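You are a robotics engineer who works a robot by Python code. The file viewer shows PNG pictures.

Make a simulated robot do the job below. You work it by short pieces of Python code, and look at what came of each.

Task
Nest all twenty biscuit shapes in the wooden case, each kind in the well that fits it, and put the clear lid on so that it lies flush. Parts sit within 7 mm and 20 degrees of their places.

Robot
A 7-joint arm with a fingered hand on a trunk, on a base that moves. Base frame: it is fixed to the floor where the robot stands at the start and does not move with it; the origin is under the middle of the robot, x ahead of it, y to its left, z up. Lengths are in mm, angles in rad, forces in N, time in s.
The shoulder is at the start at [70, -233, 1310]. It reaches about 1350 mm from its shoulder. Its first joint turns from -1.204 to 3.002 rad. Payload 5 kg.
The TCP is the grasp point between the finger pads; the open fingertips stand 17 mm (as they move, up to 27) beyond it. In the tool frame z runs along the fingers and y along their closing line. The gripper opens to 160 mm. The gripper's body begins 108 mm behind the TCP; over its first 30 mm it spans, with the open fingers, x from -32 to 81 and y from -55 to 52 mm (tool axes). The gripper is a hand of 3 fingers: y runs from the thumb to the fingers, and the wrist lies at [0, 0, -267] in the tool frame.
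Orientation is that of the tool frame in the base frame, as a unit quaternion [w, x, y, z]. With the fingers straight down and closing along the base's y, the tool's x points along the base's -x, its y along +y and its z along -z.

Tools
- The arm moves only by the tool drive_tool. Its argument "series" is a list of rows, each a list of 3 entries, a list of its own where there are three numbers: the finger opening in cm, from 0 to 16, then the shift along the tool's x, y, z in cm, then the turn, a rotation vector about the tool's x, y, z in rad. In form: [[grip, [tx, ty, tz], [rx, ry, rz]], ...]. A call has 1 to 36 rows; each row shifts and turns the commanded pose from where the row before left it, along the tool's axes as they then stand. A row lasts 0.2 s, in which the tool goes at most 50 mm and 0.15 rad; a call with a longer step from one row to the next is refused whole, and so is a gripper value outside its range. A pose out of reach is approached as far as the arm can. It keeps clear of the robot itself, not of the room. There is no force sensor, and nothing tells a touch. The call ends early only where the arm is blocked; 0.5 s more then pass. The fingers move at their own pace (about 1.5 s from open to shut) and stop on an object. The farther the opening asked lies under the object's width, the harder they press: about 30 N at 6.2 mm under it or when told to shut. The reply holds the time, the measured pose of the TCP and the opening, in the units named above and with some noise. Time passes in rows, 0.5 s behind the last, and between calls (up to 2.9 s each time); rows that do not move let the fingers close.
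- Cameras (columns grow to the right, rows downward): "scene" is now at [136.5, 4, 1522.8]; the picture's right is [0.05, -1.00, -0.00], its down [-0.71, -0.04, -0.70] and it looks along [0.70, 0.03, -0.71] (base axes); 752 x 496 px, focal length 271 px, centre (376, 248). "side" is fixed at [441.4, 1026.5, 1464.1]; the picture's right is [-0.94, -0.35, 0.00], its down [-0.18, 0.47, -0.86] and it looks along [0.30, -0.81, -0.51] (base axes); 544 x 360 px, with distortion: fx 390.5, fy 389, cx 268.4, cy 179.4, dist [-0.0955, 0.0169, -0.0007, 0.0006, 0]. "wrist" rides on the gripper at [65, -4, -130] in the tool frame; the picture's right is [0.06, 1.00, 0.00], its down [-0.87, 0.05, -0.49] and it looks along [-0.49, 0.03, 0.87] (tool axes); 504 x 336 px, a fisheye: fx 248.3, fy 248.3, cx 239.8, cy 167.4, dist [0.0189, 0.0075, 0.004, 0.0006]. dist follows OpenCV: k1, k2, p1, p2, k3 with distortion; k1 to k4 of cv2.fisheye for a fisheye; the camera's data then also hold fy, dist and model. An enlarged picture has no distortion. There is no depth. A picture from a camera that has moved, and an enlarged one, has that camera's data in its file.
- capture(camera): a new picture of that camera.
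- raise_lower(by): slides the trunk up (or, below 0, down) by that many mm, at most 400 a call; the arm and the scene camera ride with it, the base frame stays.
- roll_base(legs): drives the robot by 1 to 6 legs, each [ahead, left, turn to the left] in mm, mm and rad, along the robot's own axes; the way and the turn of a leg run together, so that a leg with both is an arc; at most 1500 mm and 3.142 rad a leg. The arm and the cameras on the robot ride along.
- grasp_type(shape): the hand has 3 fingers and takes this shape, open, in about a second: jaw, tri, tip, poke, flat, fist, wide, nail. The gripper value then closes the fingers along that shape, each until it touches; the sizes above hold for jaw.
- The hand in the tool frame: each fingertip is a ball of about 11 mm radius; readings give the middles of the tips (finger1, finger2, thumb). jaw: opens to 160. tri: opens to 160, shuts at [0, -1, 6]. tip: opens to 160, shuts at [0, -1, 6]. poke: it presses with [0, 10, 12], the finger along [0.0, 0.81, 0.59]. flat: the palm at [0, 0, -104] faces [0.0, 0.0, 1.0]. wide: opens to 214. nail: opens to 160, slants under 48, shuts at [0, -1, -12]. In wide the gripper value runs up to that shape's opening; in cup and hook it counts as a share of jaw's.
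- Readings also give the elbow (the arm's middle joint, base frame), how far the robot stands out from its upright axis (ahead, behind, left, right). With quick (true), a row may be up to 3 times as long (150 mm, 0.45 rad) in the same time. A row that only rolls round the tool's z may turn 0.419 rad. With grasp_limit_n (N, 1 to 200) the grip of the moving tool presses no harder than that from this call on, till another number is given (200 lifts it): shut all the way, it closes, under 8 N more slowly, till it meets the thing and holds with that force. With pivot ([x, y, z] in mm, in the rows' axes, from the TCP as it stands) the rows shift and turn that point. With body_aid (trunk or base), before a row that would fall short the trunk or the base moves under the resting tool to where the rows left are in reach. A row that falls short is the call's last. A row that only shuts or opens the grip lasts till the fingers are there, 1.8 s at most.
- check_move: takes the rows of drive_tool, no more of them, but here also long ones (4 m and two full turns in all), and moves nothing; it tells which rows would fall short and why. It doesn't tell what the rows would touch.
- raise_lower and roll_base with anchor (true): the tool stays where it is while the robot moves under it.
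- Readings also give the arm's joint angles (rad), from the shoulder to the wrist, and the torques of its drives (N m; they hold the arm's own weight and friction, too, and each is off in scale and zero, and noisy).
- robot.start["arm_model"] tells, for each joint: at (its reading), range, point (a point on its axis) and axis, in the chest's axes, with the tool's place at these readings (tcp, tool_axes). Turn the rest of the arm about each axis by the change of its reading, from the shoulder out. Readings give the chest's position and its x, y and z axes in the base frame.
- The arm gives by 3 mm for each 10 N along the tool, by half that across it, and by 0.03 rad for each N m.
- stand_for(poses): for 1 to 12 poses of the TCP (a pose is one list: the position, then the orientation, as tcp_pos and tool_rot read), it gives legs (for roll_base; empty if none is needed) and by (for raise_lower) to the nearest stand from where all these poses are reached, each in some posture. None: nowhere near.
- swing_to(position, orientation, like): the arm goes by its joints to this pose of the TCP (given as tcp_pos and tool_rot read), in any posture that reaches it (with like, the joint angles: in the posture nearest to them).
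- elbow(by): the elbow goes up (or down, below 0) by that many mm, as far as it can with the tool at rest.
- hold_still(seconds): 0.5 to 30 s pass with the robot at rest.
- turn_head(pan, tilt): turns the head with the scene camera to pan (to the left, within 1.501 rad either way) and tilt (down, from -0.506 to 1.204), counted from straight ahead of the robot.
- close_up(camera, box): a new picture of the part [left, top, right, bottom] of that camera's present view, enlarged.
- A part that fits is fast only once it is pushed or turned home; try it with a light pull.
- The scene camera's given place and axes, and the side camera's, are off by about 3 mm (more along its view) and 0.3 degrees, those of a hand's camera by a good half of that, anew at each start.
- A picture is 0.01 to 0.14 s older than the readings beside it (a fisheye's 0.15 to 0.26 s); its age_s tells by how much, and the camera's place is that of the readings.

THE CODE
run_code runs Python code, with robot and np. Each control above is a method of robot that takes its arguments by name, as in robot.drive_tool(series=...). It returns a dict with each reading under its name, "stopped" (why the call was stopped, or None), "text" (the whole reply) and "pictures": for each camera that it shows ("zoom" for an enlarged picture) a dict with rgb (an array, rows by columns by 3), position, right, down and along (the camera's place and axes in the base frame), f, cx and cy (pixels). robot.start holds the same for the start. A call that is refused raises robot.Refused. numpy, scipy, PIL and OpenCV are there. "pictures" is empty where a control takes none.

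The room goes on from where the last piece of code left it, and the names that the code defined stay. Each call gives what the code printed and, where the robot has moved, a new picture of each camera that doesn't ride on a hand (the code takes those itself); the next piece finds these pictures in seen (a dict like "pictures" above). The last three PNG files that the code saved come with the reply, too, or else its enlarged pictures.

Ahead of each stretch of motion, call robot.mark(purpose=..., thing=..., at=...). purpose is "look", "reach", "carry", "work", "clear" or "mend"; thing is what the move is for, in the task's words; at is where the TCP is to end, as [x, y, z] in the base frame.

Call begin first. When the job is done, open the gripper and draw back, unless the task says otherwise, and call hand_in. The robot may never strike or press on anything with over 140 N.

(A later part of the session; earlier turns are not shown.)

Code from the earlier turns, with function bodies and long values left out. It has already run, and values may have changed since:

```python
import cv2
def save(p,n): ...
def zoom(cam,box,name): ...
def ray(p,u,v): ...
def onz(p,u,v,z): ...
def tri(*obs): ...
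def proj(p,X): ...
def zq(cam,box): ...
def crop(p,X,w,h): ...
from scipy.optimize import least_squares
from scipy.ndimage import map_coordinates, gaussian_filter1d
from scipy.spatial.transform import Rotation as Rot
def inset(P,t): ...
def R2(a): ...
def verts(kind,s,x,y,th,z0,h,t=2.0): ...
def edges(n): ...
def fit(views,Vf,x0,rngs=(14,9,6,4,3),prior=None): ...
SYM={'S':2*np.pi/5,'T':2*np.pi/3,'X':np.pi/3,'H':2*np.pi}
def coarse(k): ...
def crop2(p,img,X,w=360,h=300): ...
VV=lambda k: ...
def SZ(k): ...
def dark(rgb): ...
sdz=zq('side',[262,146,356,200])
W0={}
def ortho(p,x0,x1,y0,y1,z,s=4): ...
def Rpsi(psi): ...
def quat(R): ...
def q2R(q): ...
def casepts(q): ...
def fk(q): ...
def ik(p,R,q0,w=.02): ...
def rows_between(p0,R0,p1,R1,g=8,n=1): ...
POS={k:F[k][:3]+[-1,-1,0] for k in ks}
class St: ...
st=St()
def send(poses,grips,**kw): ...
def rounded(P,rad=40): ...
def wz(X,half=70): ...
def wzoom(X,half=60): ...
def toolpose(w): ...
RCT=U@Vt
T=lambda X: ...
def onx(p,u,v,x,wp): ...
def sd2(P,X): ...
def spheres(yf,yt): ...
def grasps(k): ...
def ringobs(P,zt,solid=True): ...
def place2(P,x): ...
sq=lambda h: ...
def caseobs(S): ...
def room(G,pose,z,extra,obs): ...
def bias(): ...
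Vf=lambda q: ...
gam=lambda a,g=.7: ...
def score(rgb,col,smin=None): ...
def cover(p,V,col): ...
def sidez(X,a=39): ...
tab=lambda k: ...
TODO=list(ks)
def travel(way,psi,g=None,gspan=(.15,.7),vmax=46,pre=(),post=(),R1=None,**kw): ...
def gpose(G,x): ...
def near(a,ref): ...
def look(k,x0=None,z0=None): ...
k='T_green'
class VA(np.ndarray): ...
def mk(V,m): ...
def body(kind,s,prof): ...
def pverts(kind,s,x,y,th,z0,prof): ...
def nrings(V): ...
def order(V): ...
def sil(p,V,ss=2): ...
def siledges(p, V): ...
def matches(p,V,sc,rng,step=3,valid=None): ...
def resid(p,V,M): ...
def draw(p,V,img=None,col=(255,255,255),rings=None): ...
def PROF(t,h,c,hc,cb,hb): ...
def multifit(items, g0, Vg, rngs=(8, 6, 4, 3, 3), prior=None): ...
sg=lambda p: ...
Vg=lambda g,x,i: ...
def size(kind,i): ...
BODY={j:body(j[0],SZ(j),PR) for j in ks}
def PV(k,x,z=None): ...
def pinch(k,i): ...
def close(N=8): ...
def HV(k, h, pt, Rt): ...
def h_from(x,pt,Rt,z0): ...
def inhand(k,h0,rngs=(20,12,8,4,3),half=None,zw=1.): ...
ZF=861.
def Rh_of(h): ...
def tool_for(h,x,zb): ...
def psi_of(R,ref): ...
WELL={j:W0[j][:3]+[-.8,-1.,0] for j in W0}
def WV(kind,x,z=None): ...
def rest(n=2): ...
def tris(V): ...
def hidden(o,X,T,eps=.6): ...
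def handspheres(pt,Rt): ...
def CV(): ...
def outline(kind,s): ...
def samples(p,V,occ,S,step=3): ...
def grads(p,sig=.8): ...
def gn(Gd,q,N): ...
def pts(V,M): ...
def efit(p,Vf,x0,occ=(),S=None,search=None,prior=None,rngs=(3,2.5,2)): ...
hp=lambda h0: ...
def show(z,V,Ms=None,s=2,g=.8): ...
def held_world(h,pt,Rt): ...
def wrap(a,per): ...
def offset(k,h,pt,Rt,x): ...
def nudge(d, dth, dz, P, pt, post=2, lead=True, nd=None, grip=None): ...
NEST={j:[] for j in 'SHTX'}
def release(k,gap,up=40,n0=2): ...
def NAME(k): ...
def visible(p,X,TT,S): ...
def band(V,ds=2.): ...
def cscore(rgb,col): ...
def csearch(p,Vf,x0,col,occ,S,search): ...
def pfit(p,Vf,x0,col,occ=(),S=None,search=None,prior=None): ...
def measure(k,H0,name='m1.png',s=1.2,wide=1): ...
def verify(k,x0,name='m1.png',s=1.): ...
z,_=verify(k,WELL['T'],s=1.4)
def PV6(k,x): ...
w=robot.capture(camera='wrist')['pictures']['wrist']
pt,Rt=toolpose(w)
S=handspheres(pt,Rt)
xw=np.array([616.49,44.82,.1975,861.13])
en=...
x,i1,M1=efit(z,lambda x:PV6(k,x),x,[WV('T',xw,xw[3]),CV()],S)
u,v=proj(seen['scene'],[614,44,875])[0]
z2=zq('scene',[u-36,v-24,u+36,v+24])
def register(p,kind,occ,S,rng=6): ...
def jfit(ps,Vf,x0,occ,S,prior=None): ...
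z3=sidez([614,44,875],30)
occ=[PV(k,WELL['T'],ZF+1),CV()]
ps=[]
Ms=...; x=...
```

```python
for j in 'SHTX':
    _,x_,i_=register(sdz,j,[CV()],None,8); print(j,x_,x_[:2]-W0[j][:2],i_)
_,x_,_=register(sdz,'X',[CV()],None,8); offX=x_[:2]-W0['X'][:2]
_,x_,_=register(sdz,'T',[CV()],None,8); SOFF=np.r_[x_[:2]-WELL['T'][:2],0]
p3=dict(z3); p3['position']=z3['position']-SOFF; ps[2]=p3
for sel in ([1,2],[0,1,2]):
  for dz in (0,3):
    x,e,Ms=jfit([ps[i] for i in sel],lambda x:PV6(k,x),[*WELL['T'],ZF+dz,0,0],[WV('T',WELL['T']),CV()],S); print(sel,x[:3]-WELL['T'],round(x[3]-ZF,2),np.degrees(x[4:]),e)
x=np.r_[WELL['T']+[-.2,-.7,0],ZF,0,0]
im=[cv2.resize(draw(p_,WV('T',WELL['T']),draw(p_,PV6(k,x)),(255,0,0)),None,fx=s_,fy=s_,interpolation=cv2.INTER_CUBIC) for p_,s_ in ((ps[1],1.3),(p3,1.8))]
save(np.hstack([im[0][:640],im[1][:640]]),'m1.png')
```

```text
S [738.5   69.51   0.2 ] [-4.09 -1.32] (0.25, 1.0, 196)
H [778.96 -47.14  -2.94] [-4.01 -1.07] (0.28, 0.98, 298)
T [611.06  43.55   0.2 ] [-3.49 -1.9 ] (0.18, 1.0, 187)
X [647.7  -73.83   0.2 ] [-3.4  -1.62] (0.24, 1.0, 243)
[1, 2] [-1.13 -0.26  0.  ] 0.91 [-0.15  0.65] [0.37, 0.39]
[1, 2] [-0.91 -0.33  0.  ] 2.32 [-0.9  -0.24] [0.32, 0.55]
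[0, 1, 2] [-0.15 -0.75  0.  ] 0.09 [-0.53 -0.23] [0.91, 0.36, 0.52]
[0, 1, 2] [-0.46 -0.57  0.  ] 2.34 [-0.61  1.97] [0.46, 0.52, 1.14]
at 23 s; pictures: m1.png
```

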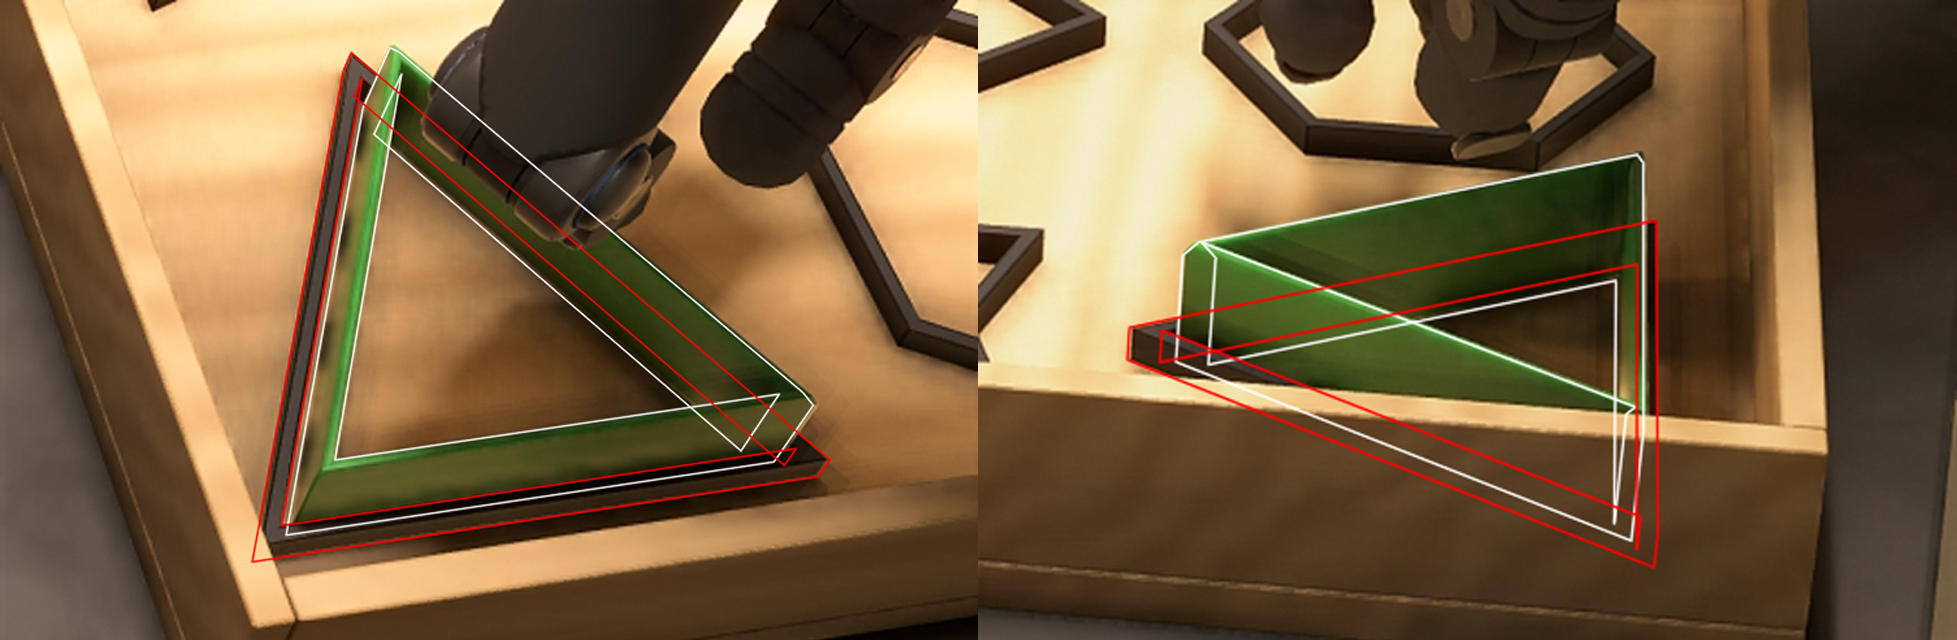

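```python
DC=np.array([0,-2.,0]); PCT0=np.array([65,-3.7,-130.7]); PCT=PCT0+DC
def fixcam(p):
    p=dict(p); Rt=np.array([p['right'],p['down'],p['along']]).T@RCT.T; p['position']=np.array(p['position'])+Rt@DC; return p
def zq(cam,box):
    p=robot.close_up(camera=cam,box=[float(b) for b in box])['pictures']['zoom']; return fixcam(p) if cam=='wrist' else p
def wcap(): return fixcam(robot.capture(camera='wrist')['pictures']['wrist'])
def wbox(w,X,pad=8):
    uv=proj(w,X); c=(uv.min(0)+uv.max(0))/2; a=max(26,(uv.max(0)-uv.min(0)).max()/2+pad)
    return zq('wrist',[max(0,c[0]-a),max(0,c[1]-a),min(504,c[0]+a),min(336,c[1]+a)])
WELL={j:W0[j][:3]+[-1,-.8,0] for j in W0}; POS['T_green']=WELL['T']+[-.3,-.5,0]
BIAS=np.array([.5,1.,0]); ZT=852.8; ZF=860.8
def look(k):
    w=wcap(); pt,Rt=toolpose(w); z=wbox(w,np.asarray(PV(k,POS[k])),14); S=handspheres(pt,Rt)
    x,info,M=pfit(z,lambda x:PV(k,x,x[3]),[*POS[k],ZT],k[2:],S=S,search={0:(5,.4),1:(5,.4),2:(.06,.015)},prior=lambda x:[(x[3]-ZT)*6])
    print(' look',k,x,'d',x[:2]-POS[k][:2],np.degrees(x[2]-POS[k][2]).round(1),info); st.dbg=[show(z,[PV(k,x,x[3])],[M],1.)]
    if info[3]<.55 or info[1]<.55: save(st.dbg[0],'m1.png'); raise RuntimeError('piece not where expected')
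    return x[:3],pt,Rt
def reach(k,G,psi_ref,zg,extra=14,cruise=945):
    c,psi=gpose(G,POS[k]); psi=near(psi,psi_ref); g=round((G['gap']+extra)/10,1); robot.mark(purpose='reach',thing=NAME(k),at=[*c,zg]); c=c-BIAS[:2]
    way=[[*st.p[:2],cruise]] if st.p[2]<cruise-3 else []
    travel(way+[[*c,cruise],[*c,zg+42]],psi,g=g,post=[g,g])
def grab(k,G,zg,N=8):
    x,pt,Rt=look(k); POS[k]=x; c,psi=gpose(G,x); dpsi=wrap(psi-psi_of(Rt,psi),2*np.pi); d=c-pt[:2]; p0=st.p.copy(); R1=Rot.from_euler('z',dpsi).as_matrix()@st.R; st.psi+=dpsi
    poses=[(np.r_[p0[:2]+d*a,p0[2]+(zg-p0[2])*f],R1) for a,f in((.7,.2),(1,.52),(1,.8),(1,.95),(1,1),(1,1),(1,1),(1,1))]
    r=send(poses,[st.g]*6+[0.,0.],grasp_limit_n=N); print(' tips',r['fingertips'],'expected gap',round(G['gap'],1))
    w=wcap(); pt2,Rt2=toolpose(w); S=handspheres(pt2,Rt2)
    h0=h_from(x,np.r_[c,zg],Rpsi(psi),ZT); z=wbox(w,np.asarray(HV(k,h0,pt2,Rt2)),12)
    h,info,M=pfit(z,lambda h:HV(k,h,pt2,Rt2),h0,k[2:],S=S,search={0:(4,.3),1:(4,.3),3:(.1,.015)},prior=lambda h:np.r_[(h[2]-h0[2])*4,(h[4:]-h0[4:])*100])
    print(' inhand',h[:3],np.degrees(h[3:]),'d',h[:3]-h0[:3],np.degrees(h[3:]-h0[3:]),info); st.dbg.append(show(z,[HV(k,h,pt2,Rt2)],[M],1.)); sheet()
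    if info[3]<.5 or abs(r['finger_gap']-G['gap'])>7: raise RuntimeError('grasp doubtful')
    return h
def sheet(hh=420):
    save(np.hstack([cv2.resize(a,(int(a.shape[1]*hh/a.shape[0]),hh),interpolation=cv2.INTER_AREA) for a in st.dbg]),'m1.png')
k='T_pink'; G=pinch(k,1); print(np.degrees(gpose(G,POS[k])[1]),room(G,POS[k],879.5,7,tab(k)))
reach(k,G,2.6,879.5,extra=13); H=grab(k,G,879.5,10)
```

```text
148.3136185217368 36.03862704303478
 t=26.2 n=14 tcp=[626.7, -239.6, 922.1] err=[1.78 1.3  0.6 ] rot=[2.47 1.38 1.93] gap=15.0 q=[ 2.2   1.43 -2.32  2.24 -1.42 -0.02 -1.82] elb=[ 300. -500. 1349.]
 look T_pink [ 643.03 -221.51    1.02  853.75] d [ 5.33 -1.5 ] -0.0 (0.22, 0.78, 569, 0.5, [0.53, -0.3])
Traceback (most recent call last):
  File "code40", line 36, in <module>
    reach(k,G,2.6,879.5,extra=13); H=grab(k,G,879.5,10)
                                     ~~~~^^^^^^^^^^^^^^
  File "code40", line 24, in grab
    x,pt,Rt=look(k); POS[k]=x; c,psi=gpose(G,x); dpsi=wrap(psi-psi_of(Rt,psi),2*np.pi); d=c-pt[:2]; p0=st.p.copy(); R1=Rot.from_euler('z',dpsi).as_matrix()@st.R; st.psi+=dpsi
            ~~~~^^^
  File "code40", line 17, in look
    if info[3]<.55 or info[1]<.55: save(st.dbg[0],'m1.png'); raise RuntimeError('piece not where expected')
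                                                             ^^^^^^^^^^^^^^^^^^^^^^^^^^^^^^^^^^^^^^^^^^^^^^
RuntimeError: piece not where expected
at 26 s; pictures: scene, side, m1.png
```

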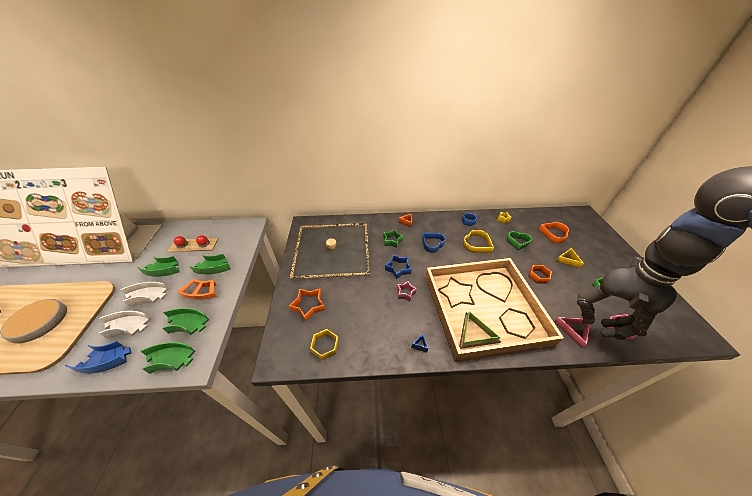

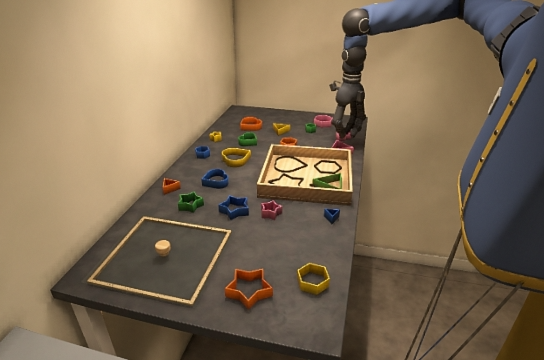

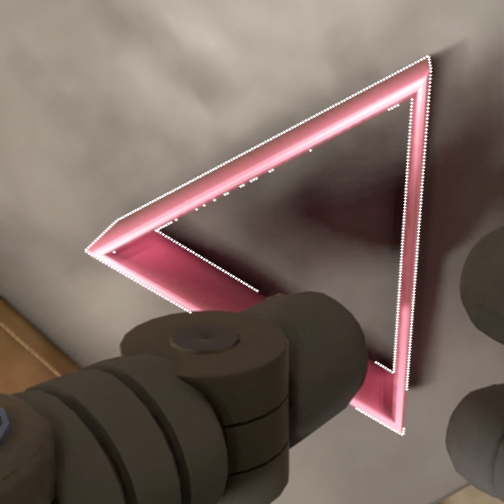

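```python
def cscore(rgb,col):
    im=cv2.GaussianBlur(rgb.astype(np.float32)/255,(0,0),.7); S=im.sum(2)+.06; R,G,B=[im[...,i]/S for i in range(3)]; c=lambda a,lo,hi:np.clip((a-lo)/(hi-lo),0,1)
    hue=(G-B)/(np.abs(R-B)+1e-3); sat=(R-B)/(R+1e-3)
    if col=='green': s=c(G-R,-.01,.06)*c(G-B,.0,.05)
    if col=='blue': s=c(B-R,.0,.08)*c(B-G,-.02,.03)
    if col=='pink': s=c(R-G,.04,.09)*c(B-G,-.04,-.01)*c(im[...,0],.22,.36)
    if col=='yellow': s=c(sat,.45,.62)*c(hue,.58,.70)*c(-hue,-1.15,-1.)
    if col=='orange': s=c(sat,.50,.68)*c(-hue,-.60,-.50)*c(hue,.08,.2)
    return cv2.morphologyEx(s.astype(np.float32),cv2.MORPH_CLOSE,cv2.getStructuringElement(cv2.MORPH_ELLIPSE,(7,7)))
def look(k):
    w=wcap(); pt,Rt=toolpose(w); z=wbox(w,np.asarray(PV(k,POS[k])),14); S=handspheres(pt,Rt)
    x0,_=csearch(z,lambda x:PV(k,x),POS[k],k[2:],(),S,{0:(9,.75),1:(9,.75),2:(.09,.03)})
    x,info,M=pfit(z,lambda x:PV(k,x,x[3]),[*x0,ZT],k[2:],S=S,search={0:(1.5,.25),1:(1.5,.25),2:(.04,.01)},prior=lambda x:[(x[3]-ZT)*6])
    print(' look',k,x,'d',x[:2]-POS[k][:2],np.degrees(x[2]-POS[k][2]).round(1),info); st.dbg=[show(z,[PV(k,x,x[3])],[M],1.)]
    if info[3]<.55 or info[1]<.55: save(st.dbg[0],'m1.png'); raise RuntimeError('piece not where expected')
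    return x[:3],pt,Rt
H=grab(k,G,879.5,10)
```

```text
look T_pink [ 643.03 -221.51    1.02  853.77] d [ 5.33 -1.5 ] -0.0 (0.23, 0.79, 569, 0.85, [0.21, -0.25])
 t=28.8 n=8 tcp=[628.7, -241.6, 877.8] err=[ 1.23  0.28 -1.7 ] rot=[2.47 1.37 1.7 ] gap=0.5 q=[ 2.08  1.42 -2.3   2.21 -1.35 -0.08 -1.83] elb=[ 309. -499. 1340.]
 tips [[14.8, 10.5, 6.5], [-14.6, 9.4, 5.6], [0.0, -10.6, 3.8]] expected gap 3.0
 inhand [  0.94 -23.44  25.64] [-89.8   -0.62  -0.93] d [ 0.94 -0.07 -1.06] [ 0.2  -0.62 -0.93] (0.37, 0.86, 452, 0.88, [0.24, 0.03])
at 29 s; pictures: scene, side, m1.png
```

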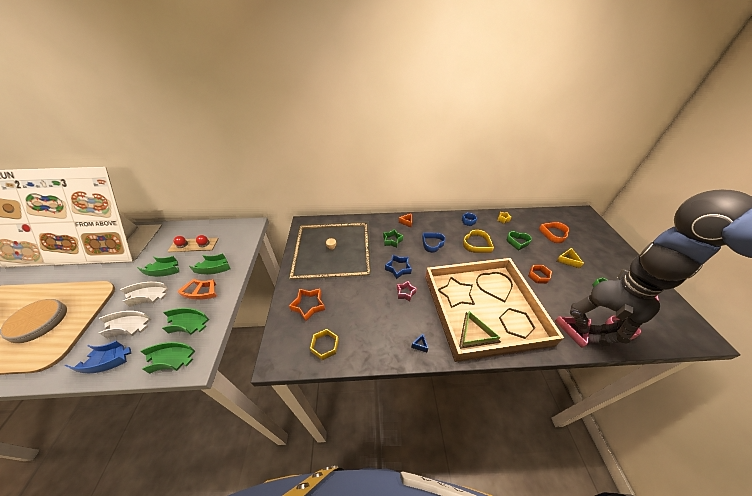

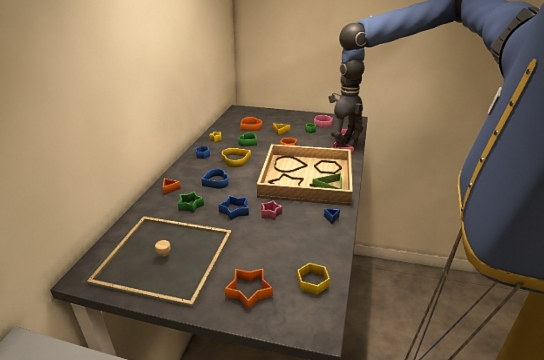

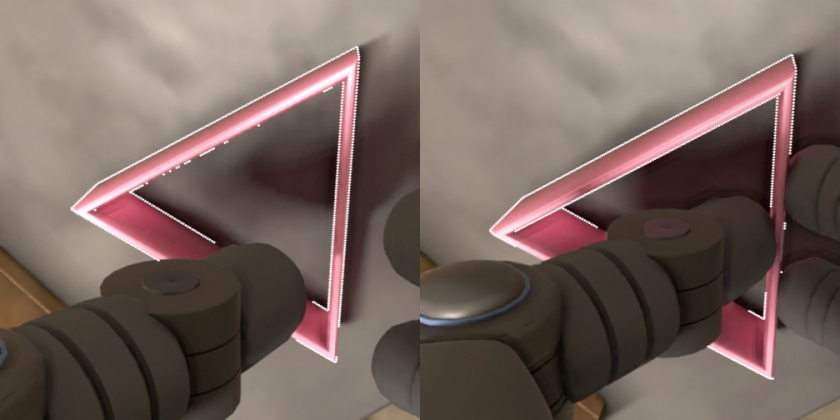

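```python
def nails(yf,yt):
    out=[]
    for x,sg_,y,zz_,a in [(15,1,yf,5.5,np.interp(yf,[11,18,54,90],[58,54,28,-9])),(-15,1,yf,5.5,np.interp(yf,[11,18,54,90],[58,54,28,-9])),(0,-1,yt,4.6,np.interp(yt,[11,20,55,92],[40,35,14,-11]))]:
        a=np.radians(a); al=np.array([0,-sg_*np.sin(a),np.cos(a)]); bk=np.array([0,sg_*np.cos(a),np.sin(a)])
        for s,l in((10,0),(8,4),(8,-4),(4,6),(4,-6),(4,0),(0,0)): out.append([*(np.array([x+l,sg_*y,zz_])+s*al+10.5*bk),1.])
    return np.array(out)
def lowest(kind,p,R,extra=3):
    f=np.array(st.r['fingertips']); yf,yt=f[:2,1].mean(),-f[2,1]; S=np.vstack([g_(yf+e,yt+e) for e in(0,extra) for g_ in(spheres,nails)]); X=S[:,:3]@R.T; X[:,:2]+=p[:2]; zmin=ZF-(X[:,2]-S[:,3]).min()
    rings=[(place2(inset(outline(j[0],SZ(j)),1.5),POS[j]),.7,ZF+26) for kk in 'SHTX' for j in NEST[kk]]+[(place2(inset(outline(j,W0[j][5:]),1.5),WELL[j]),1.5,ZF+7) for j in 'SHTX']
    for P,hw,zt in rings:
        d=np.maximum(np.abs(sd2(P,X))-hw-.5,0); ok=d<S[:,3]
        if ok.any(): zmin=max(zmin,(zt+np.sqrt(S[ok,3]**2-d[ok]**2)-X[ok,2]).max())
    return zmin
def ztop(kind): return 26 if NEST[kind] else 7
def carry(k,H,psi_ref,cruise=956,gap=6):
    kind=k[0]; x=POS[NEST[kind][-1]] if NEST[kind] else WELL[kind]; h=H.copy(); h[4:]=0; best=None
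    for i in range(int(round(2*np.pi/SYM[kind]))):
        p1,R1=tool_for(h,x+[0,0,i*SYM[kind]],ZF+ztop(kind)+gap); psi=psi_of(R1,psi_ref)
        if best is None or abs(psi-psi_ref)<abs(best[1]-psi_ref): best=(p1,psi)
    p1,psi=best; robot.mark(purpose='carry',thing=NAME(k)+' to its well',at=[*p1[:2],p1[2]-15]); p1=p1-BIAS
    travel([[*st.p[:2],cruise],[*p1[:2],cruise],p1],psi,post=[0,0])
def shift(m,dz,gain=1.,level=False,post=2,lead=False):
    P,pt=m['P'],m['pt']; Rc=Rot.from_euler('z',m['dth']*gain).as_matrix()
    if level:
        up=(m['Rt']@Rh_of(m['h']))[:,2]; ax=np.cross(up,[0,0,1]); Rc=Rc@Rot.from_rotvec(ax*.85).as_matrix()
    off=Rc@(pt-P)-(pt-P)+np.r_[m['d']*gain,0]; R1=Rc@st.R; p0=st.p.copy(); nd=int(np.clip(np.ceil(abs(dz)/4.5),1,6))
    poses=([(p0+off,R1)] if lead else [])+[(p0+off+[0,0,dz*(i+1)/nd],R1) for i in range(nd)]; poses+=[poses[-1]]*post; st.psi+=m['dth']*gain
    return send(poses,[st.g]*len(poses))
carry(k,H,3.86); m=measure(k,H,s=1.6)
```

```text
t=32.0 n=15 tcp=[629.8, 26.3, 918.1] err=[ 2.37  1.45 -0.34] rot=[-2.57  1.17 -1.  ] gap=0.5 q=[ 1.95  0.88 -2.14  2.44 -1.22 -0.05 -2.38] elb=[ 563. -358. 1433.]
 held [  1.63 -24.99  24.23] [-89.36  -0.23   0.4 ] d [ 0.69 -1.55 -1.41] [0.43 0.39 1.33] (0.37, 0.8, 409, 0.67, [0.54, -0.23]) 
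 well [613.66  45.68   0.2  859.05] d [0.11 1.02] 0.21 (0.23, 0.99, 327)
 prev d [ 0.75 -0.06] 0.32 -0.04 (0.45, 0.61, 315, 0.87, [0.28, 0.01])
 offset [-0.09  0.26] 0.04deg bottom z 893.7 (893.4..894.0)
at 32 s; pictures: scene, side, m1.png
```

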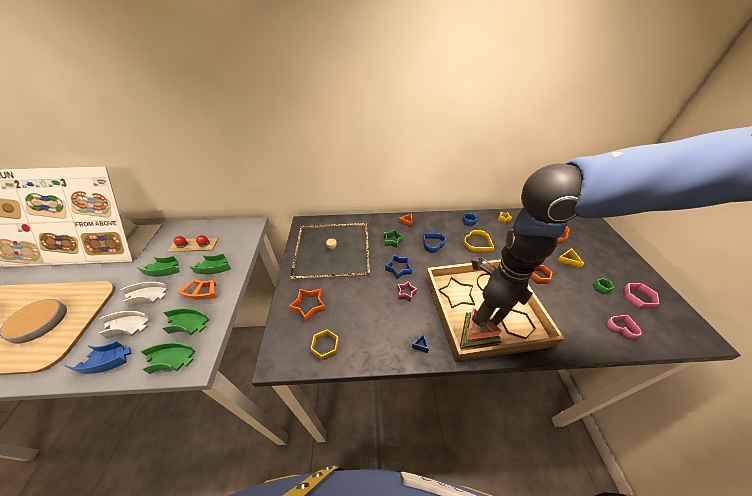

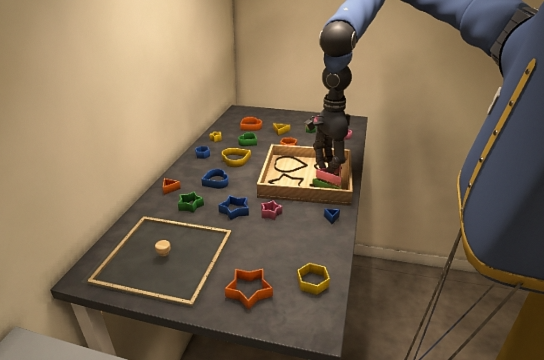

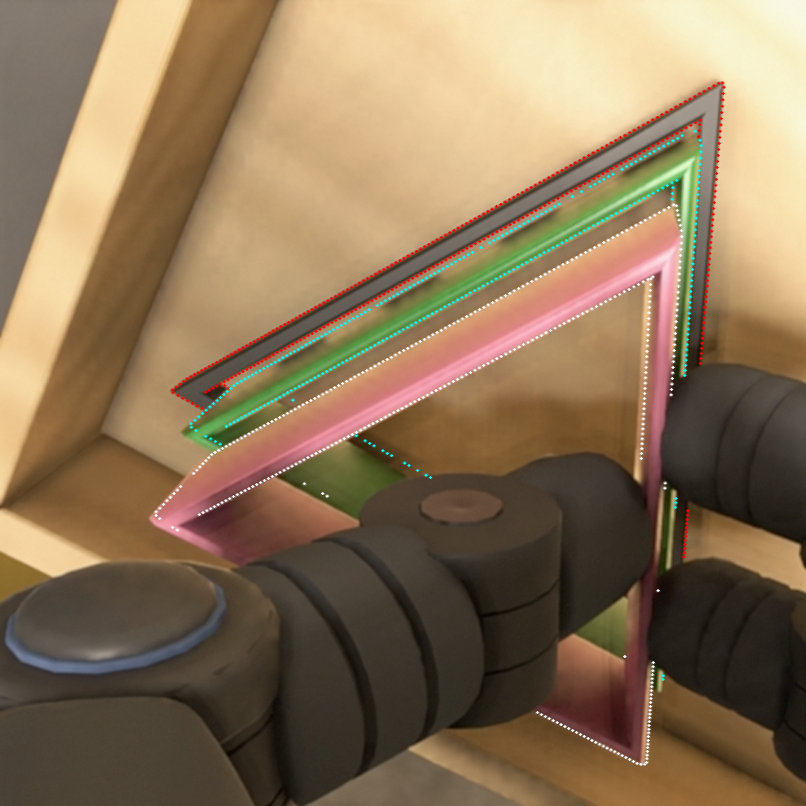

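```python
def cfit(p,Vf,x0,col,occ=(),S=None,prior=None,rngs=(5,3.5,2.5),bottoms=True):
    x=np.array(x0,float); Gd=grads(p); occ=list(occ); sc=cscore(p['rgb'],col)
    for it,rng in enumerate(rngs):
        V=Vf(x); n=len(V)//6; I,T,q,N=samples(p,V,occ,S); m=sil(p,V); g_=lambda w:map_coordinates(m,[(w[:,1]+.5)*2-.5,(w[:,0]+.5)*2-.5],order=0)
        A,B=g_(q+1.2*N),g_(q-1.2*N); N[A>B]*=-1; keep=A!=B; isb=(I>=4*n).any(1)
        if not bottoms: keep&=~(I>=5*n).any(1)
        I,T,q,N,isb=I[keep],T[keep],q[keep],N[keep],isb[keep]
        s=np.arange(-rng-.5,rng+.51,.25); W=q[None]+s[:,None,None]*N[None]; g=gaussian_filter1d(gn(Gd,W,N[None]).T,1.5,axis=1,mode='nearest')
        sm=lambda o:cv2.remap(sc,np.ascontiguousarray(W+o*N[None],np.float32),None,cv2.INTER_LINEAR).T
        dv=np.maximum(sm(-2),sm(-4))-np.minimum(sm(3),sm(2)); val=np.where(dv>.3,np.clip(dv,0,.8),0.)
        if bottoms and it>0: val=np.maximum(val,.15*isb[:,None]*(sm(3)<.5))
        pk=np.zeros_like(g); pk[:,1:-1]=g[:,1:-1]*(g[:,1:-1]>g[:,:-2])*(g[:,1:-1]>=g[:,2:]); k=(pk*val*(1-.3*(s/rng)**2)).argmax(1); r=np.arange(len(k)); ok=(pk[r,k]>.015)&(val[r,k]>0)
        k=np.clip(k,1,len(s)-2); y0,y1,y2=g[r,k-1],g[r,k],g[r,k+1]; off=s[k]+.25*np.clip(.5*(y0-y2)/(y0-2*y1+y2-1e-12),-1,1); wt=(np.sqrt(np.tanh(y1/.06))*np.where(isb,.7,1))[ok]
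        M=(I[ok],T[ok],(q+off[:,None]*N)[ok],N[ok])
        x=least_squares(lambda y:np.r_[wt*resid(p,Vf(y),M),prior(y) if prior else []],x,loss='soft_l1',f_scale=1. if it==0 else .6,x_scale='jac',max_nfev=20).x
    e=np.abs(resid(p,Vf(x),M)); return x,(round(float(np.median(e)),2),round(float((e<1.2).sum()/len(q)),2),len(q)),M
def pfit(p,Vf,x0,col,occ=(),S=None,search=None,prior=None,bottoms=None):
    x,en=csearch(p,Vf,x0,col,occ,S,search); x2,info,M=cfit(p,Vf,x,col,occ,S,prior,bottoms=(len(occ)==0) if bottoms is None else bottoms)
    return x2,info+(en,np.round(x2[:2]-x[:2],2).tolist()),M
hp=lambda h0:(lambda h:np.r_[(h[2]-h0[2])*2.5,(h[4:]-h0[4:])*80])
m=measure(k,m['h'],s=2.2)
```

```text
held [  1.21 -25.64  24.59] [-89.66  -1.6   -0.39] d [-0.42 -0.64  0.37] [-0.29 -1.37 -0.79] (0.33, 0.7, 375, 0.68, [-0.64, -0.73]) 
 well [613.66  45.69   0.2  859.13] d [0.11 1.04] 0.21 (0.22, 0.98, 325)
 prev d [0.8  0.01] 0.27 -0.0 (0.1, 0.78, 173, 0.85, [0.3, 0.07])
 offset [0.7  0.14] 0.28deg bottom z 893.3 (892.5..894.5)
at 32 s; pictures: m1.png
```

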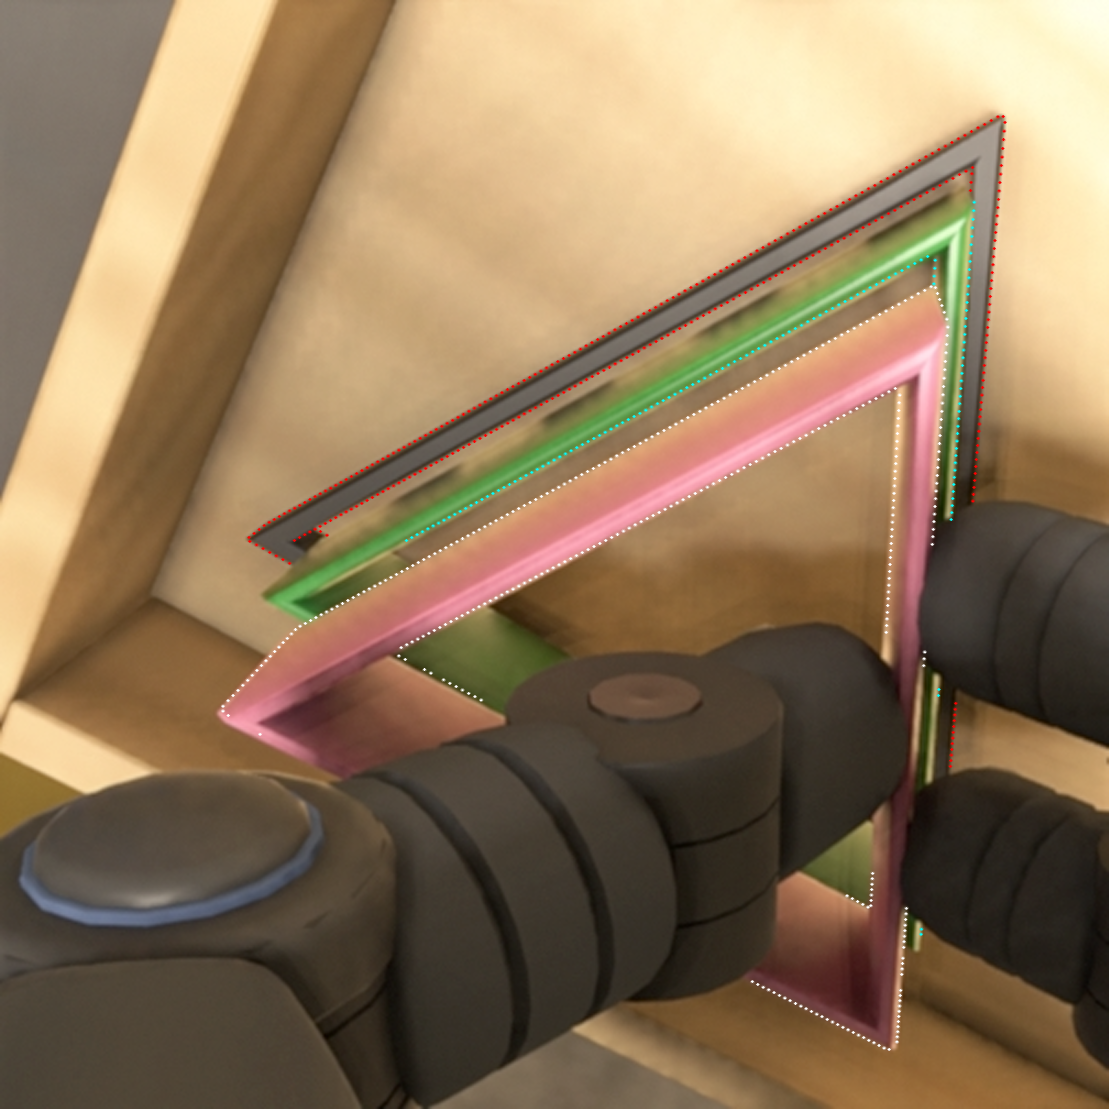

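```python
w=wcap(); pt,Rt=toolpose(w); S=handspheres(pt,Rt); print(pt,st.p); Vh=HV(k,m['h'],pt,Rt); st.dbg=[]
for j in 'SHX':
    z=wbox(w,np.asarray(WV(j,WELL[j]))); x,i,M=efit(z,lambda x:WV(j,x,x[3]),[*WELL[j],ZF],occ=[Vh,CV()],S=S,search={0:(4,.25),1:(4,.25),3:(3,1)}); print(j,x,x[:2]-WELL[j][:2],i)
    x2,i,M=efit(z,lambda x:pverts(j,W0[j][5:],*x[:4],[(0,x[4]),(x[5],x[4]),(x[5],0),(0,0)]),[*x,7,3],occ=[Vh,CV()],S=S); print('   ',x2,i); st.dbg.append(show(z,[WV(j,x,x[3])],[M],1))
for j in ['S_pink','T_blue']:
    z=wbox(w,np.asarray(PV(j,POS[j])),10)
    try: x,i,M=pfit(z,lambda x:PV(j,x,x[3]),[*POS[j],ZT],j[2:],occ=[CV()],S=S,search={0:(5,.4),1:(5,.4),2:(.06,.02)},bottoms=True); print(j,x,x[:2]-POS[j][:2],i)
    except Exception as e: print(j,e)
sheet(380)
```

```text
[628.04  26.51 917.98] [627.43  24.85 918.44]
S [741.95  71.63   0.2  858.97] [0.37 1.61] (0.15, 1.0, 616)
    [741.97  71.64   0.2  859.03   6.79   2.97] (0.08, 1.0, 616)
H [782.88 -45.2   -2.94 859.1 ] [0.92 1.66] (0.35, 1.0, 355)
    [782.99 -45.36  -2.94 859.11   6.58   2.82] (0.16, 1.0, 356)
Traceback (most recent call last):
  File "code44", line 4, in <module>
    z=wbox(w,np.asarray(WV(j,WELL[j]))); x,i,M=efit(z,lambda x:WV(j,x,x[3]),[*WELL[j],ZF],occ=[Vh,CV()],S=S,search={0:(4,.25),1:(4,.25),3:(3,1)}); print(j,x,x[:2]-WELL[j][:2],i)
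                                               ~~~~^^^^^^^^^^^^^^^^^^^^^^^^^^^^^^^^^^^^^^^^^^^^^^^^^^^^^^^^^^^^^^^^^^^^^^^^^^^^^^^^^^^^^^^^^^^^^^
  File "code32", line 50, in efit
    ss=np.arange(-60,60.01,.5); E=np.tanh(gn(G2,M[2][None]+ss[:,None,None]*M[3][None],M[3][None])/.05)
                                          ~~^^^^^^^^^^^^^^^^^^^^^^^^^^^^^^^^^^^^^^^^^^^^^^^^^^^^^
  File "code32", line 39, in gn
    sh=q.shape[:-1]; mx=np.ascontiguousarray(q[...,0].reshape(-1,sh[-1]),np.float32); my=np.ascontiguousarray(q[...,1].reshape(-1,sh[-1]),np.float32)
                                             ~~~~~~~~~~~~~~~~^^^^^^^^^^^
ValueError: cannot reshape array of size 0 into shape (0)
at 32 s; pictures: 203_zoom.png, 204_zoom.png, 205_zoom.png
```

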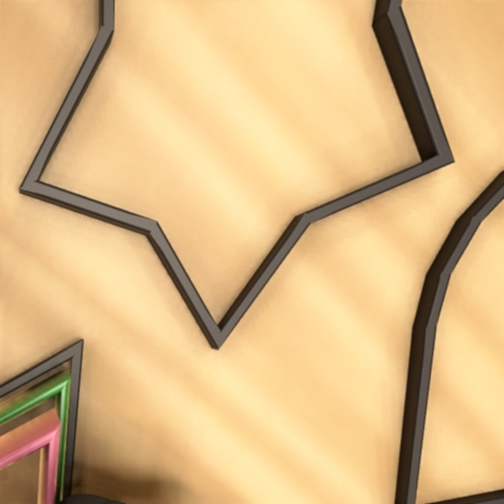

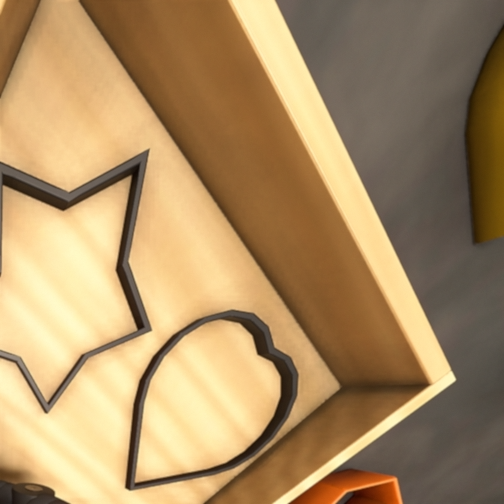

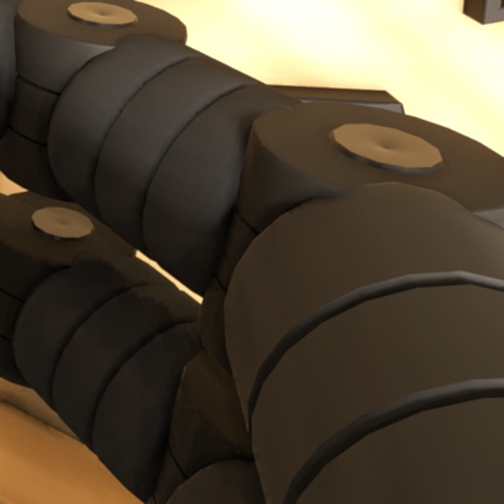

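```python
WT0=np.array([614.6,43.5,np.radians(11.3)]); views=[]
Sv=S.copy()
for p_ in ps:
    p_=dict(p_); p_['position']=p_['position']+np.r_[WELL['T'][:2]-WT0[:2],ZF-861]; views.append(p_)
p_=dict(m['z']); p_['position']=p_['position']-np.r_[m['xw'][:2]-WELL['T'][:2],m['xw'][3]-ZF]; views.append(p_)
Ms=[];st.dbg=[]
for i,p_ in enumerate(views):
    occ=[WV('T',WELL['T']),CV()]+([Vh] if i==3 else [])
    x,info,M=cfit(p_,lambda x:PV6('T_green',x),[*(WELL['T']+[-.5,-.5,0]),ZF+1.5,0,0],'green',occ,None,prior=lambda x:np.r_[(x[3]-ZF-1.5)*.7,x[4:]*40],rngs=(6,4,3,2.5),bottoms=False); Ms.append(M)
    print(i,x[:3]-WELL['T'],round(x[3]-ZF,2),np.degrees(x[4:]),info); st.dbg.append(show(p_,[PV6('T_green',x)],[M],1.))
for sel in([1,2],[0,1,2],[0,1,2,3]):
    r=least_squares(lambda y:np.concatenate([resid(views[i],PV6('T_green',y),Ms[i]) for i in sel]),x,loss='cauchy',f_scale=.7,x_scale='jac'); y=r.x
    print(sel,y[:3]-WELL['T'],round(y[3]-ZF,2),np.degrees(y[4:]),[round(float(np.median(np.abs(resid(views[i],PV6('T_green',y),Ms[i])))),2) for i in sel])
sheet(400)
```

```text
0 [ 0.1  -0.28  0.01] 3.8 [-0.4   1.18] (0.14, 0.62, 559)
1 [-1.74  0.31  0.  ] 3.71 [-0.68 -0.51] (0.23, 0.7, 420)
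2 [ 0.48 -9.76  0.01] -4.67 [-0.38 -0.21] (0.29, 0.82, 236)
3 [-0.33  0.22  0.  ] 2.59 [0.75 1.73] (0.25, 0.4, 376)
[1, 2] [-1.05 -0.53  0.  ] 1.12 [-0.73  0.55] [0.56, 0.51]
[0, 1, 2] [ 0.34 -1.01  0.01] -0.09 [-1.01 -0.48] [0.68, 0.42, 1.48]
[0, 1, 2, 3] [ 0.08 -0.4   0.01] 0.58 [0.13 0.6 ] [0.33, 1.84, 1.03, 0.41]
at 32 s; pictures: none, as the robot has not moved
```

```python
m['d']=m['d']+[0,.15]
shift(m,(m['x'][3]+26+3)-m['P'][2],level=True); m=measure(k,m['h'],s=1.2)
print(lowest('T',st.p,st.R),st.p)
```

```text
t=32.9 n=4 tcp=[627.9, 26.6, 914.3] err=[0.13 1.08 0.53] rot=[ 4.71 -1.81  3.14] gap=0.5 q=[ 1.94  0.87 -2.15  2.44 -1.22 -0.08 -2.37] elb=[ 564. -360. 1430.]
 held [  1.75 -26.19  24.08] [-89.85  -2.48   0.72] d [ 0.54 -0.56 -0.51] [-0.19 -0.88  1.11] (0.84, 0.7, 378, 0.68, [0.56, -0.48]) 
 well [614.14  45.04   0.2  858.86] d [0.58 0.38] 0.23 (0.26, 0.99, 339)
 prev d [0.11 0.31] 0.16 -0.02 (0.12, 0.83, 172, 0.9, [-0.35, 0.26])
 offset [-0.71 -1.25] -0.12deg bottom z 888.6 (887.2..889.8)
901.3310404775399 [627.77  25.52 913.77]
at 33 s; pictures: scene, side, m1.png
```

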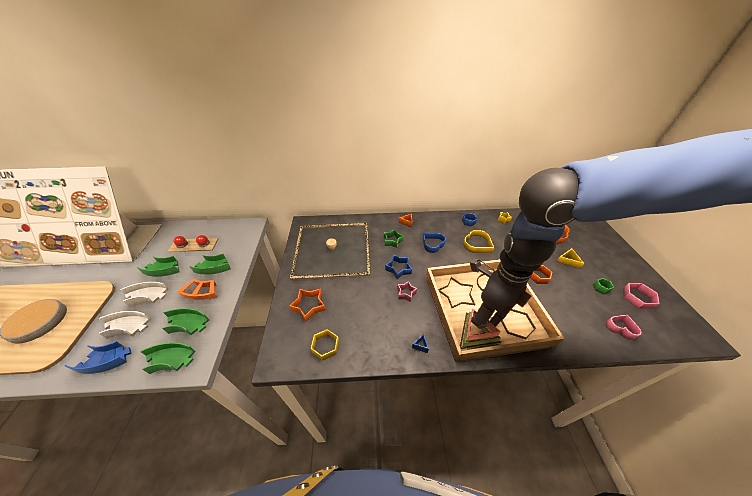

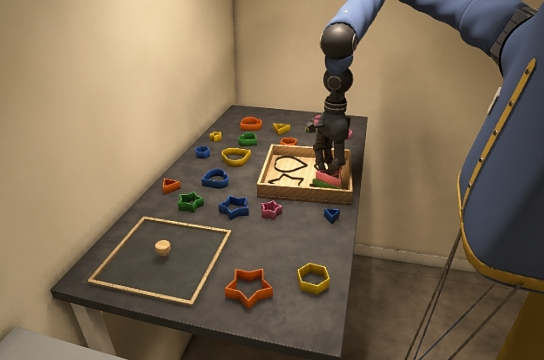

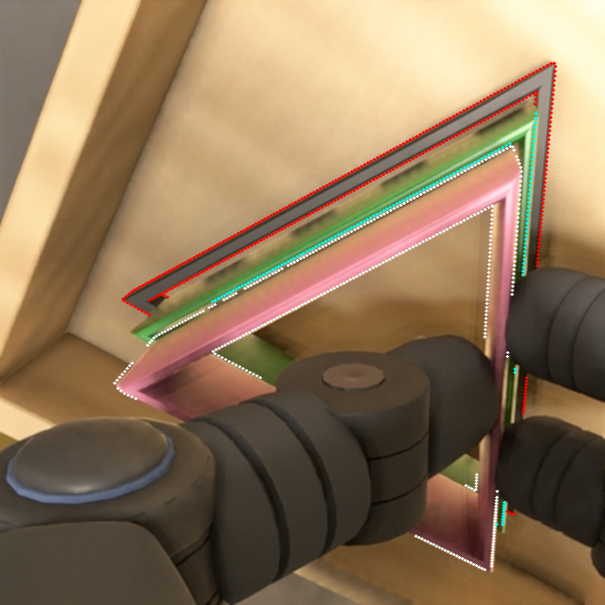

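```python
def measure(k,H0,name='m1.png',s=1.,refit=True):
    kind=k[0]; w=wcap(); pt,Rt=toolpose(w); prev=NEST[kind][-1] if NEST[kind] else None
    z=wbox(w,np.vstack([np.asarray(HV(k,H0,pt,Rt)),np.asarray(WV(kind,WELL[kind]))]),6); S=handspheres(pt,Rt)
    if refit: h,i1,M1=pfit(z,lambda h:HV(k,h,pt,Rt),H0,k[2:],S=S,search={0:(2,.2),1:(2,.2),3:(.04,.008)},prior=hp(H0)); h2=h
    else:
        h=H0; h2,i1,M1=pfit(z,lambda h:HV(k,h,pt,Rt),H0,k[2:],S=S,search={0:(2,.2),1:(2,.2),3:(.03,.01)},prior=lambda h:np.r_[(h[2]-H0[2])*6,(h[4:]-H0[4:])*600],bottoms=False)
    Vh=HV(k,h,pt,Rt); nest=[PV(j,POS[j],ZF) for j in NEST[kind]]
    xw,i3,M3=efit(z,lambda x:WV(kind,x,x[3]),[*WELL[kind],ZF],occ=[Vh,CV()]+nest,S=S,search={0:(4,.2),1:(4,.2),2:(.015,.005)},prior=lambda x:[(x[3]-ZF)*3,(x[2]-WELL[kind][2])*100])
    sh=np.r_[xw[:3]-WELL[kind]]; Vs=[Vh,WV(kind,xw,xw[3])]; Ms=[M1,M3]; x=xw; i2=i3
    print(' held',h[:3],np.degrees(h[3:]),'d',h2[:3]-H0[:3],np.degrees(h2[3:]-H0[3:]),i1,'\n well d',sh[:2],np.degrees(sh[2]).round(2),'z',xw[3].round(1),i3)
    if prev:
        x0=POS[prev]+sh; occ=[Vh,CV(),Vs[1]]+[PV(j,POS[j]+sh,xw[3]) for j in NEST[kind][:-1]]
        x,i2,M2=pfit(z,lambda x:PV(prev,x,x[3]),[*x0,xw[3]+DZP],prev[2:],occ=occ,S=S,search={0:(2,.2),1:(2,.2),2:(.04,.008)},prior=lambda x:[(x[3]-xw[3]-DZP)*3,(x[0]-x0[0])*1.5,(x[1]-x0[1])*1.5])
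        print(' prev d',x[:2]-x0[:2],np.degrees(x[2]-x0[2]).round(2),round(x[3]-xw[3],2),i2); Vs.append(PV(prev,x,x[3]));Ms.append(M2)
    img=show(z,Vs,Ms,s)
    if name: save(img,name)
    d,dth,P,zl=offset(k,h,pt,Rt,x)
    return dict(h=h,h2=h2,x=x,xw=xw,d=d,dth=dth,P=P,zl=zl,pt=pt,Rt=Rt,z=z,i1=i1,i2=i2,i3=i3,sh=sh,img=img)
DZP=1.
H=np.r_[1.21,-25.64,24.59,np.radians([-89.66,-1.6,-.39])]
m=measure(k,H,refit=False,s=1.6)
```

```text
held [  1.21 -25.64  24.59] [-89.66  -1.6   -0.39] d [ 0.18  2.37 -0.75] [ 0.65  0.08 -0.01] (0.21, 0.55, 259, 0.69, [0.27, 0.57]) 
 well d [0.56 0.4 ] 0.23 z 858.8 (0.25, 0.99, 331)
 prev d [0.77 0.48] 0.06 3.86 (0.43, 0.45, 118, 0.75, [0.53, 0.36])
 offset [ 1.28 -1.79] -0.39deg bottom z 888.1 (887.8..888.5)
at 33 s; pictures: m1.png
```

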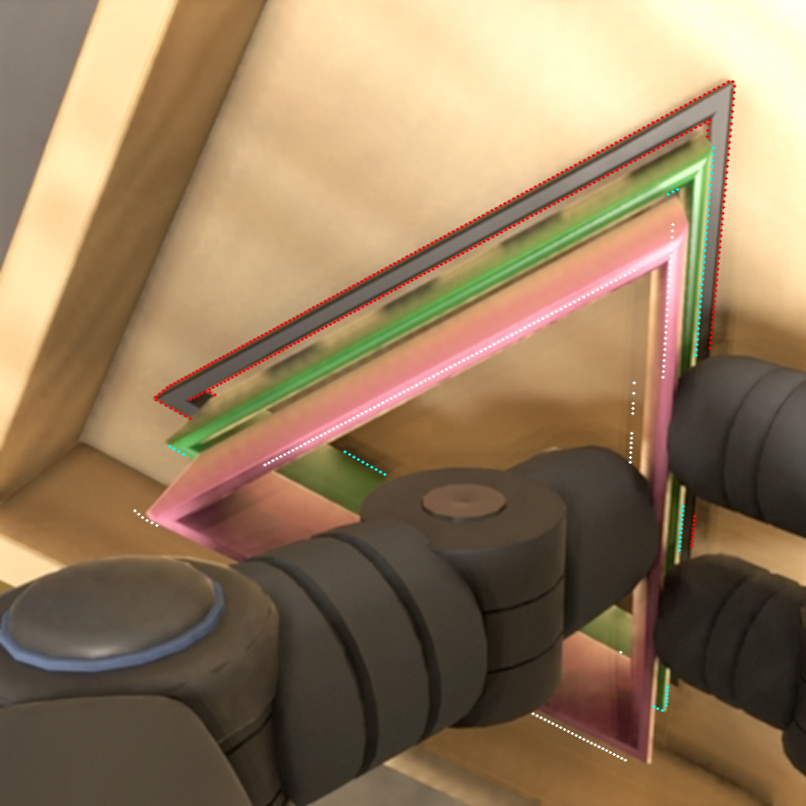

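```python
H[1]+=2; DZP=2.
m=measure(k,H,refit=False,s=1.6)
```

```text
held [  1.21 -23.64  24.59] [-89.66  -1.6   -0.39] d [ 0.14  0.32 -0.63] [ 0.58  0.06 -0.01] (0.24, 0.54, 259, 0.66, [-0.02, 0.09]) 
 well d [0.55 0.38] 0.23 z 858.8 (0.25, 0.99, 331)
 prev d [0.2 0.7] 0.15 2.89 (0.15, 0.88, 180, 0.92, [-0.2, 0.3])
 offset [-0.63 -0.09] -0.29deg bottom z 888.1 (887.9..888.6)
at 33 s; pictures: m1.png
```

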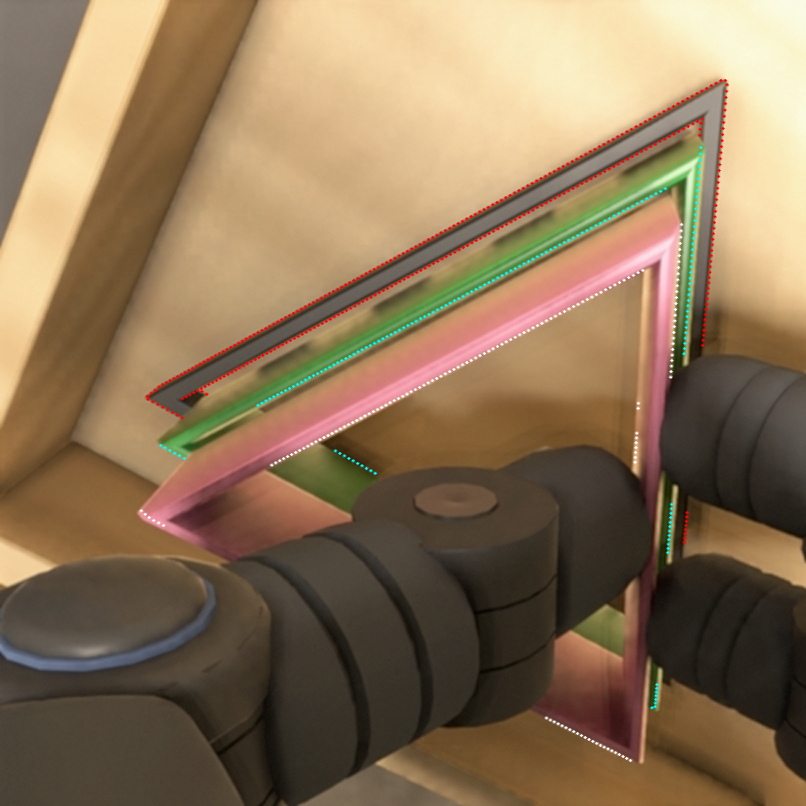

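```python
shift(m,903-st.p[2],lead=True); m=measure(k,H,refit=False,s=1.)
```

```text
t=34.3 n=6 tcp=[628.3, 26.5, 902.4] err=[ 1.25  1.14 -0.6 ] rot=[ 2.19 -0.69  1.93] gap=0.5 q=[ 1.92  0.87 -2.15  2.44 -1.21 -0.1  -2.37] elb=[ 572. -357. 1426.]
 held [  1.21 -23.64  24.59] [-89.66  -1.6   -0.39] d [-0.15 -0.91 -0.04] [-0.44 -1.6  -0.02] (0.51, 0.52, 246, 0.64, [-0.13, -0.79]) 
 well d [0.64 0.18] 0.21 z 859.0 (0.25, 0.99, 353)
 prev d [0.03 0.54] 0.07 2.46 (0.2, 0.91, 190, 0.9, [-0.27, 0.39])
 offset [-0.65 -0.19] 0.10deg bottom z 877.5 (877.2..878.1)
at 34 s; pictures: scene, side, m1.png
```

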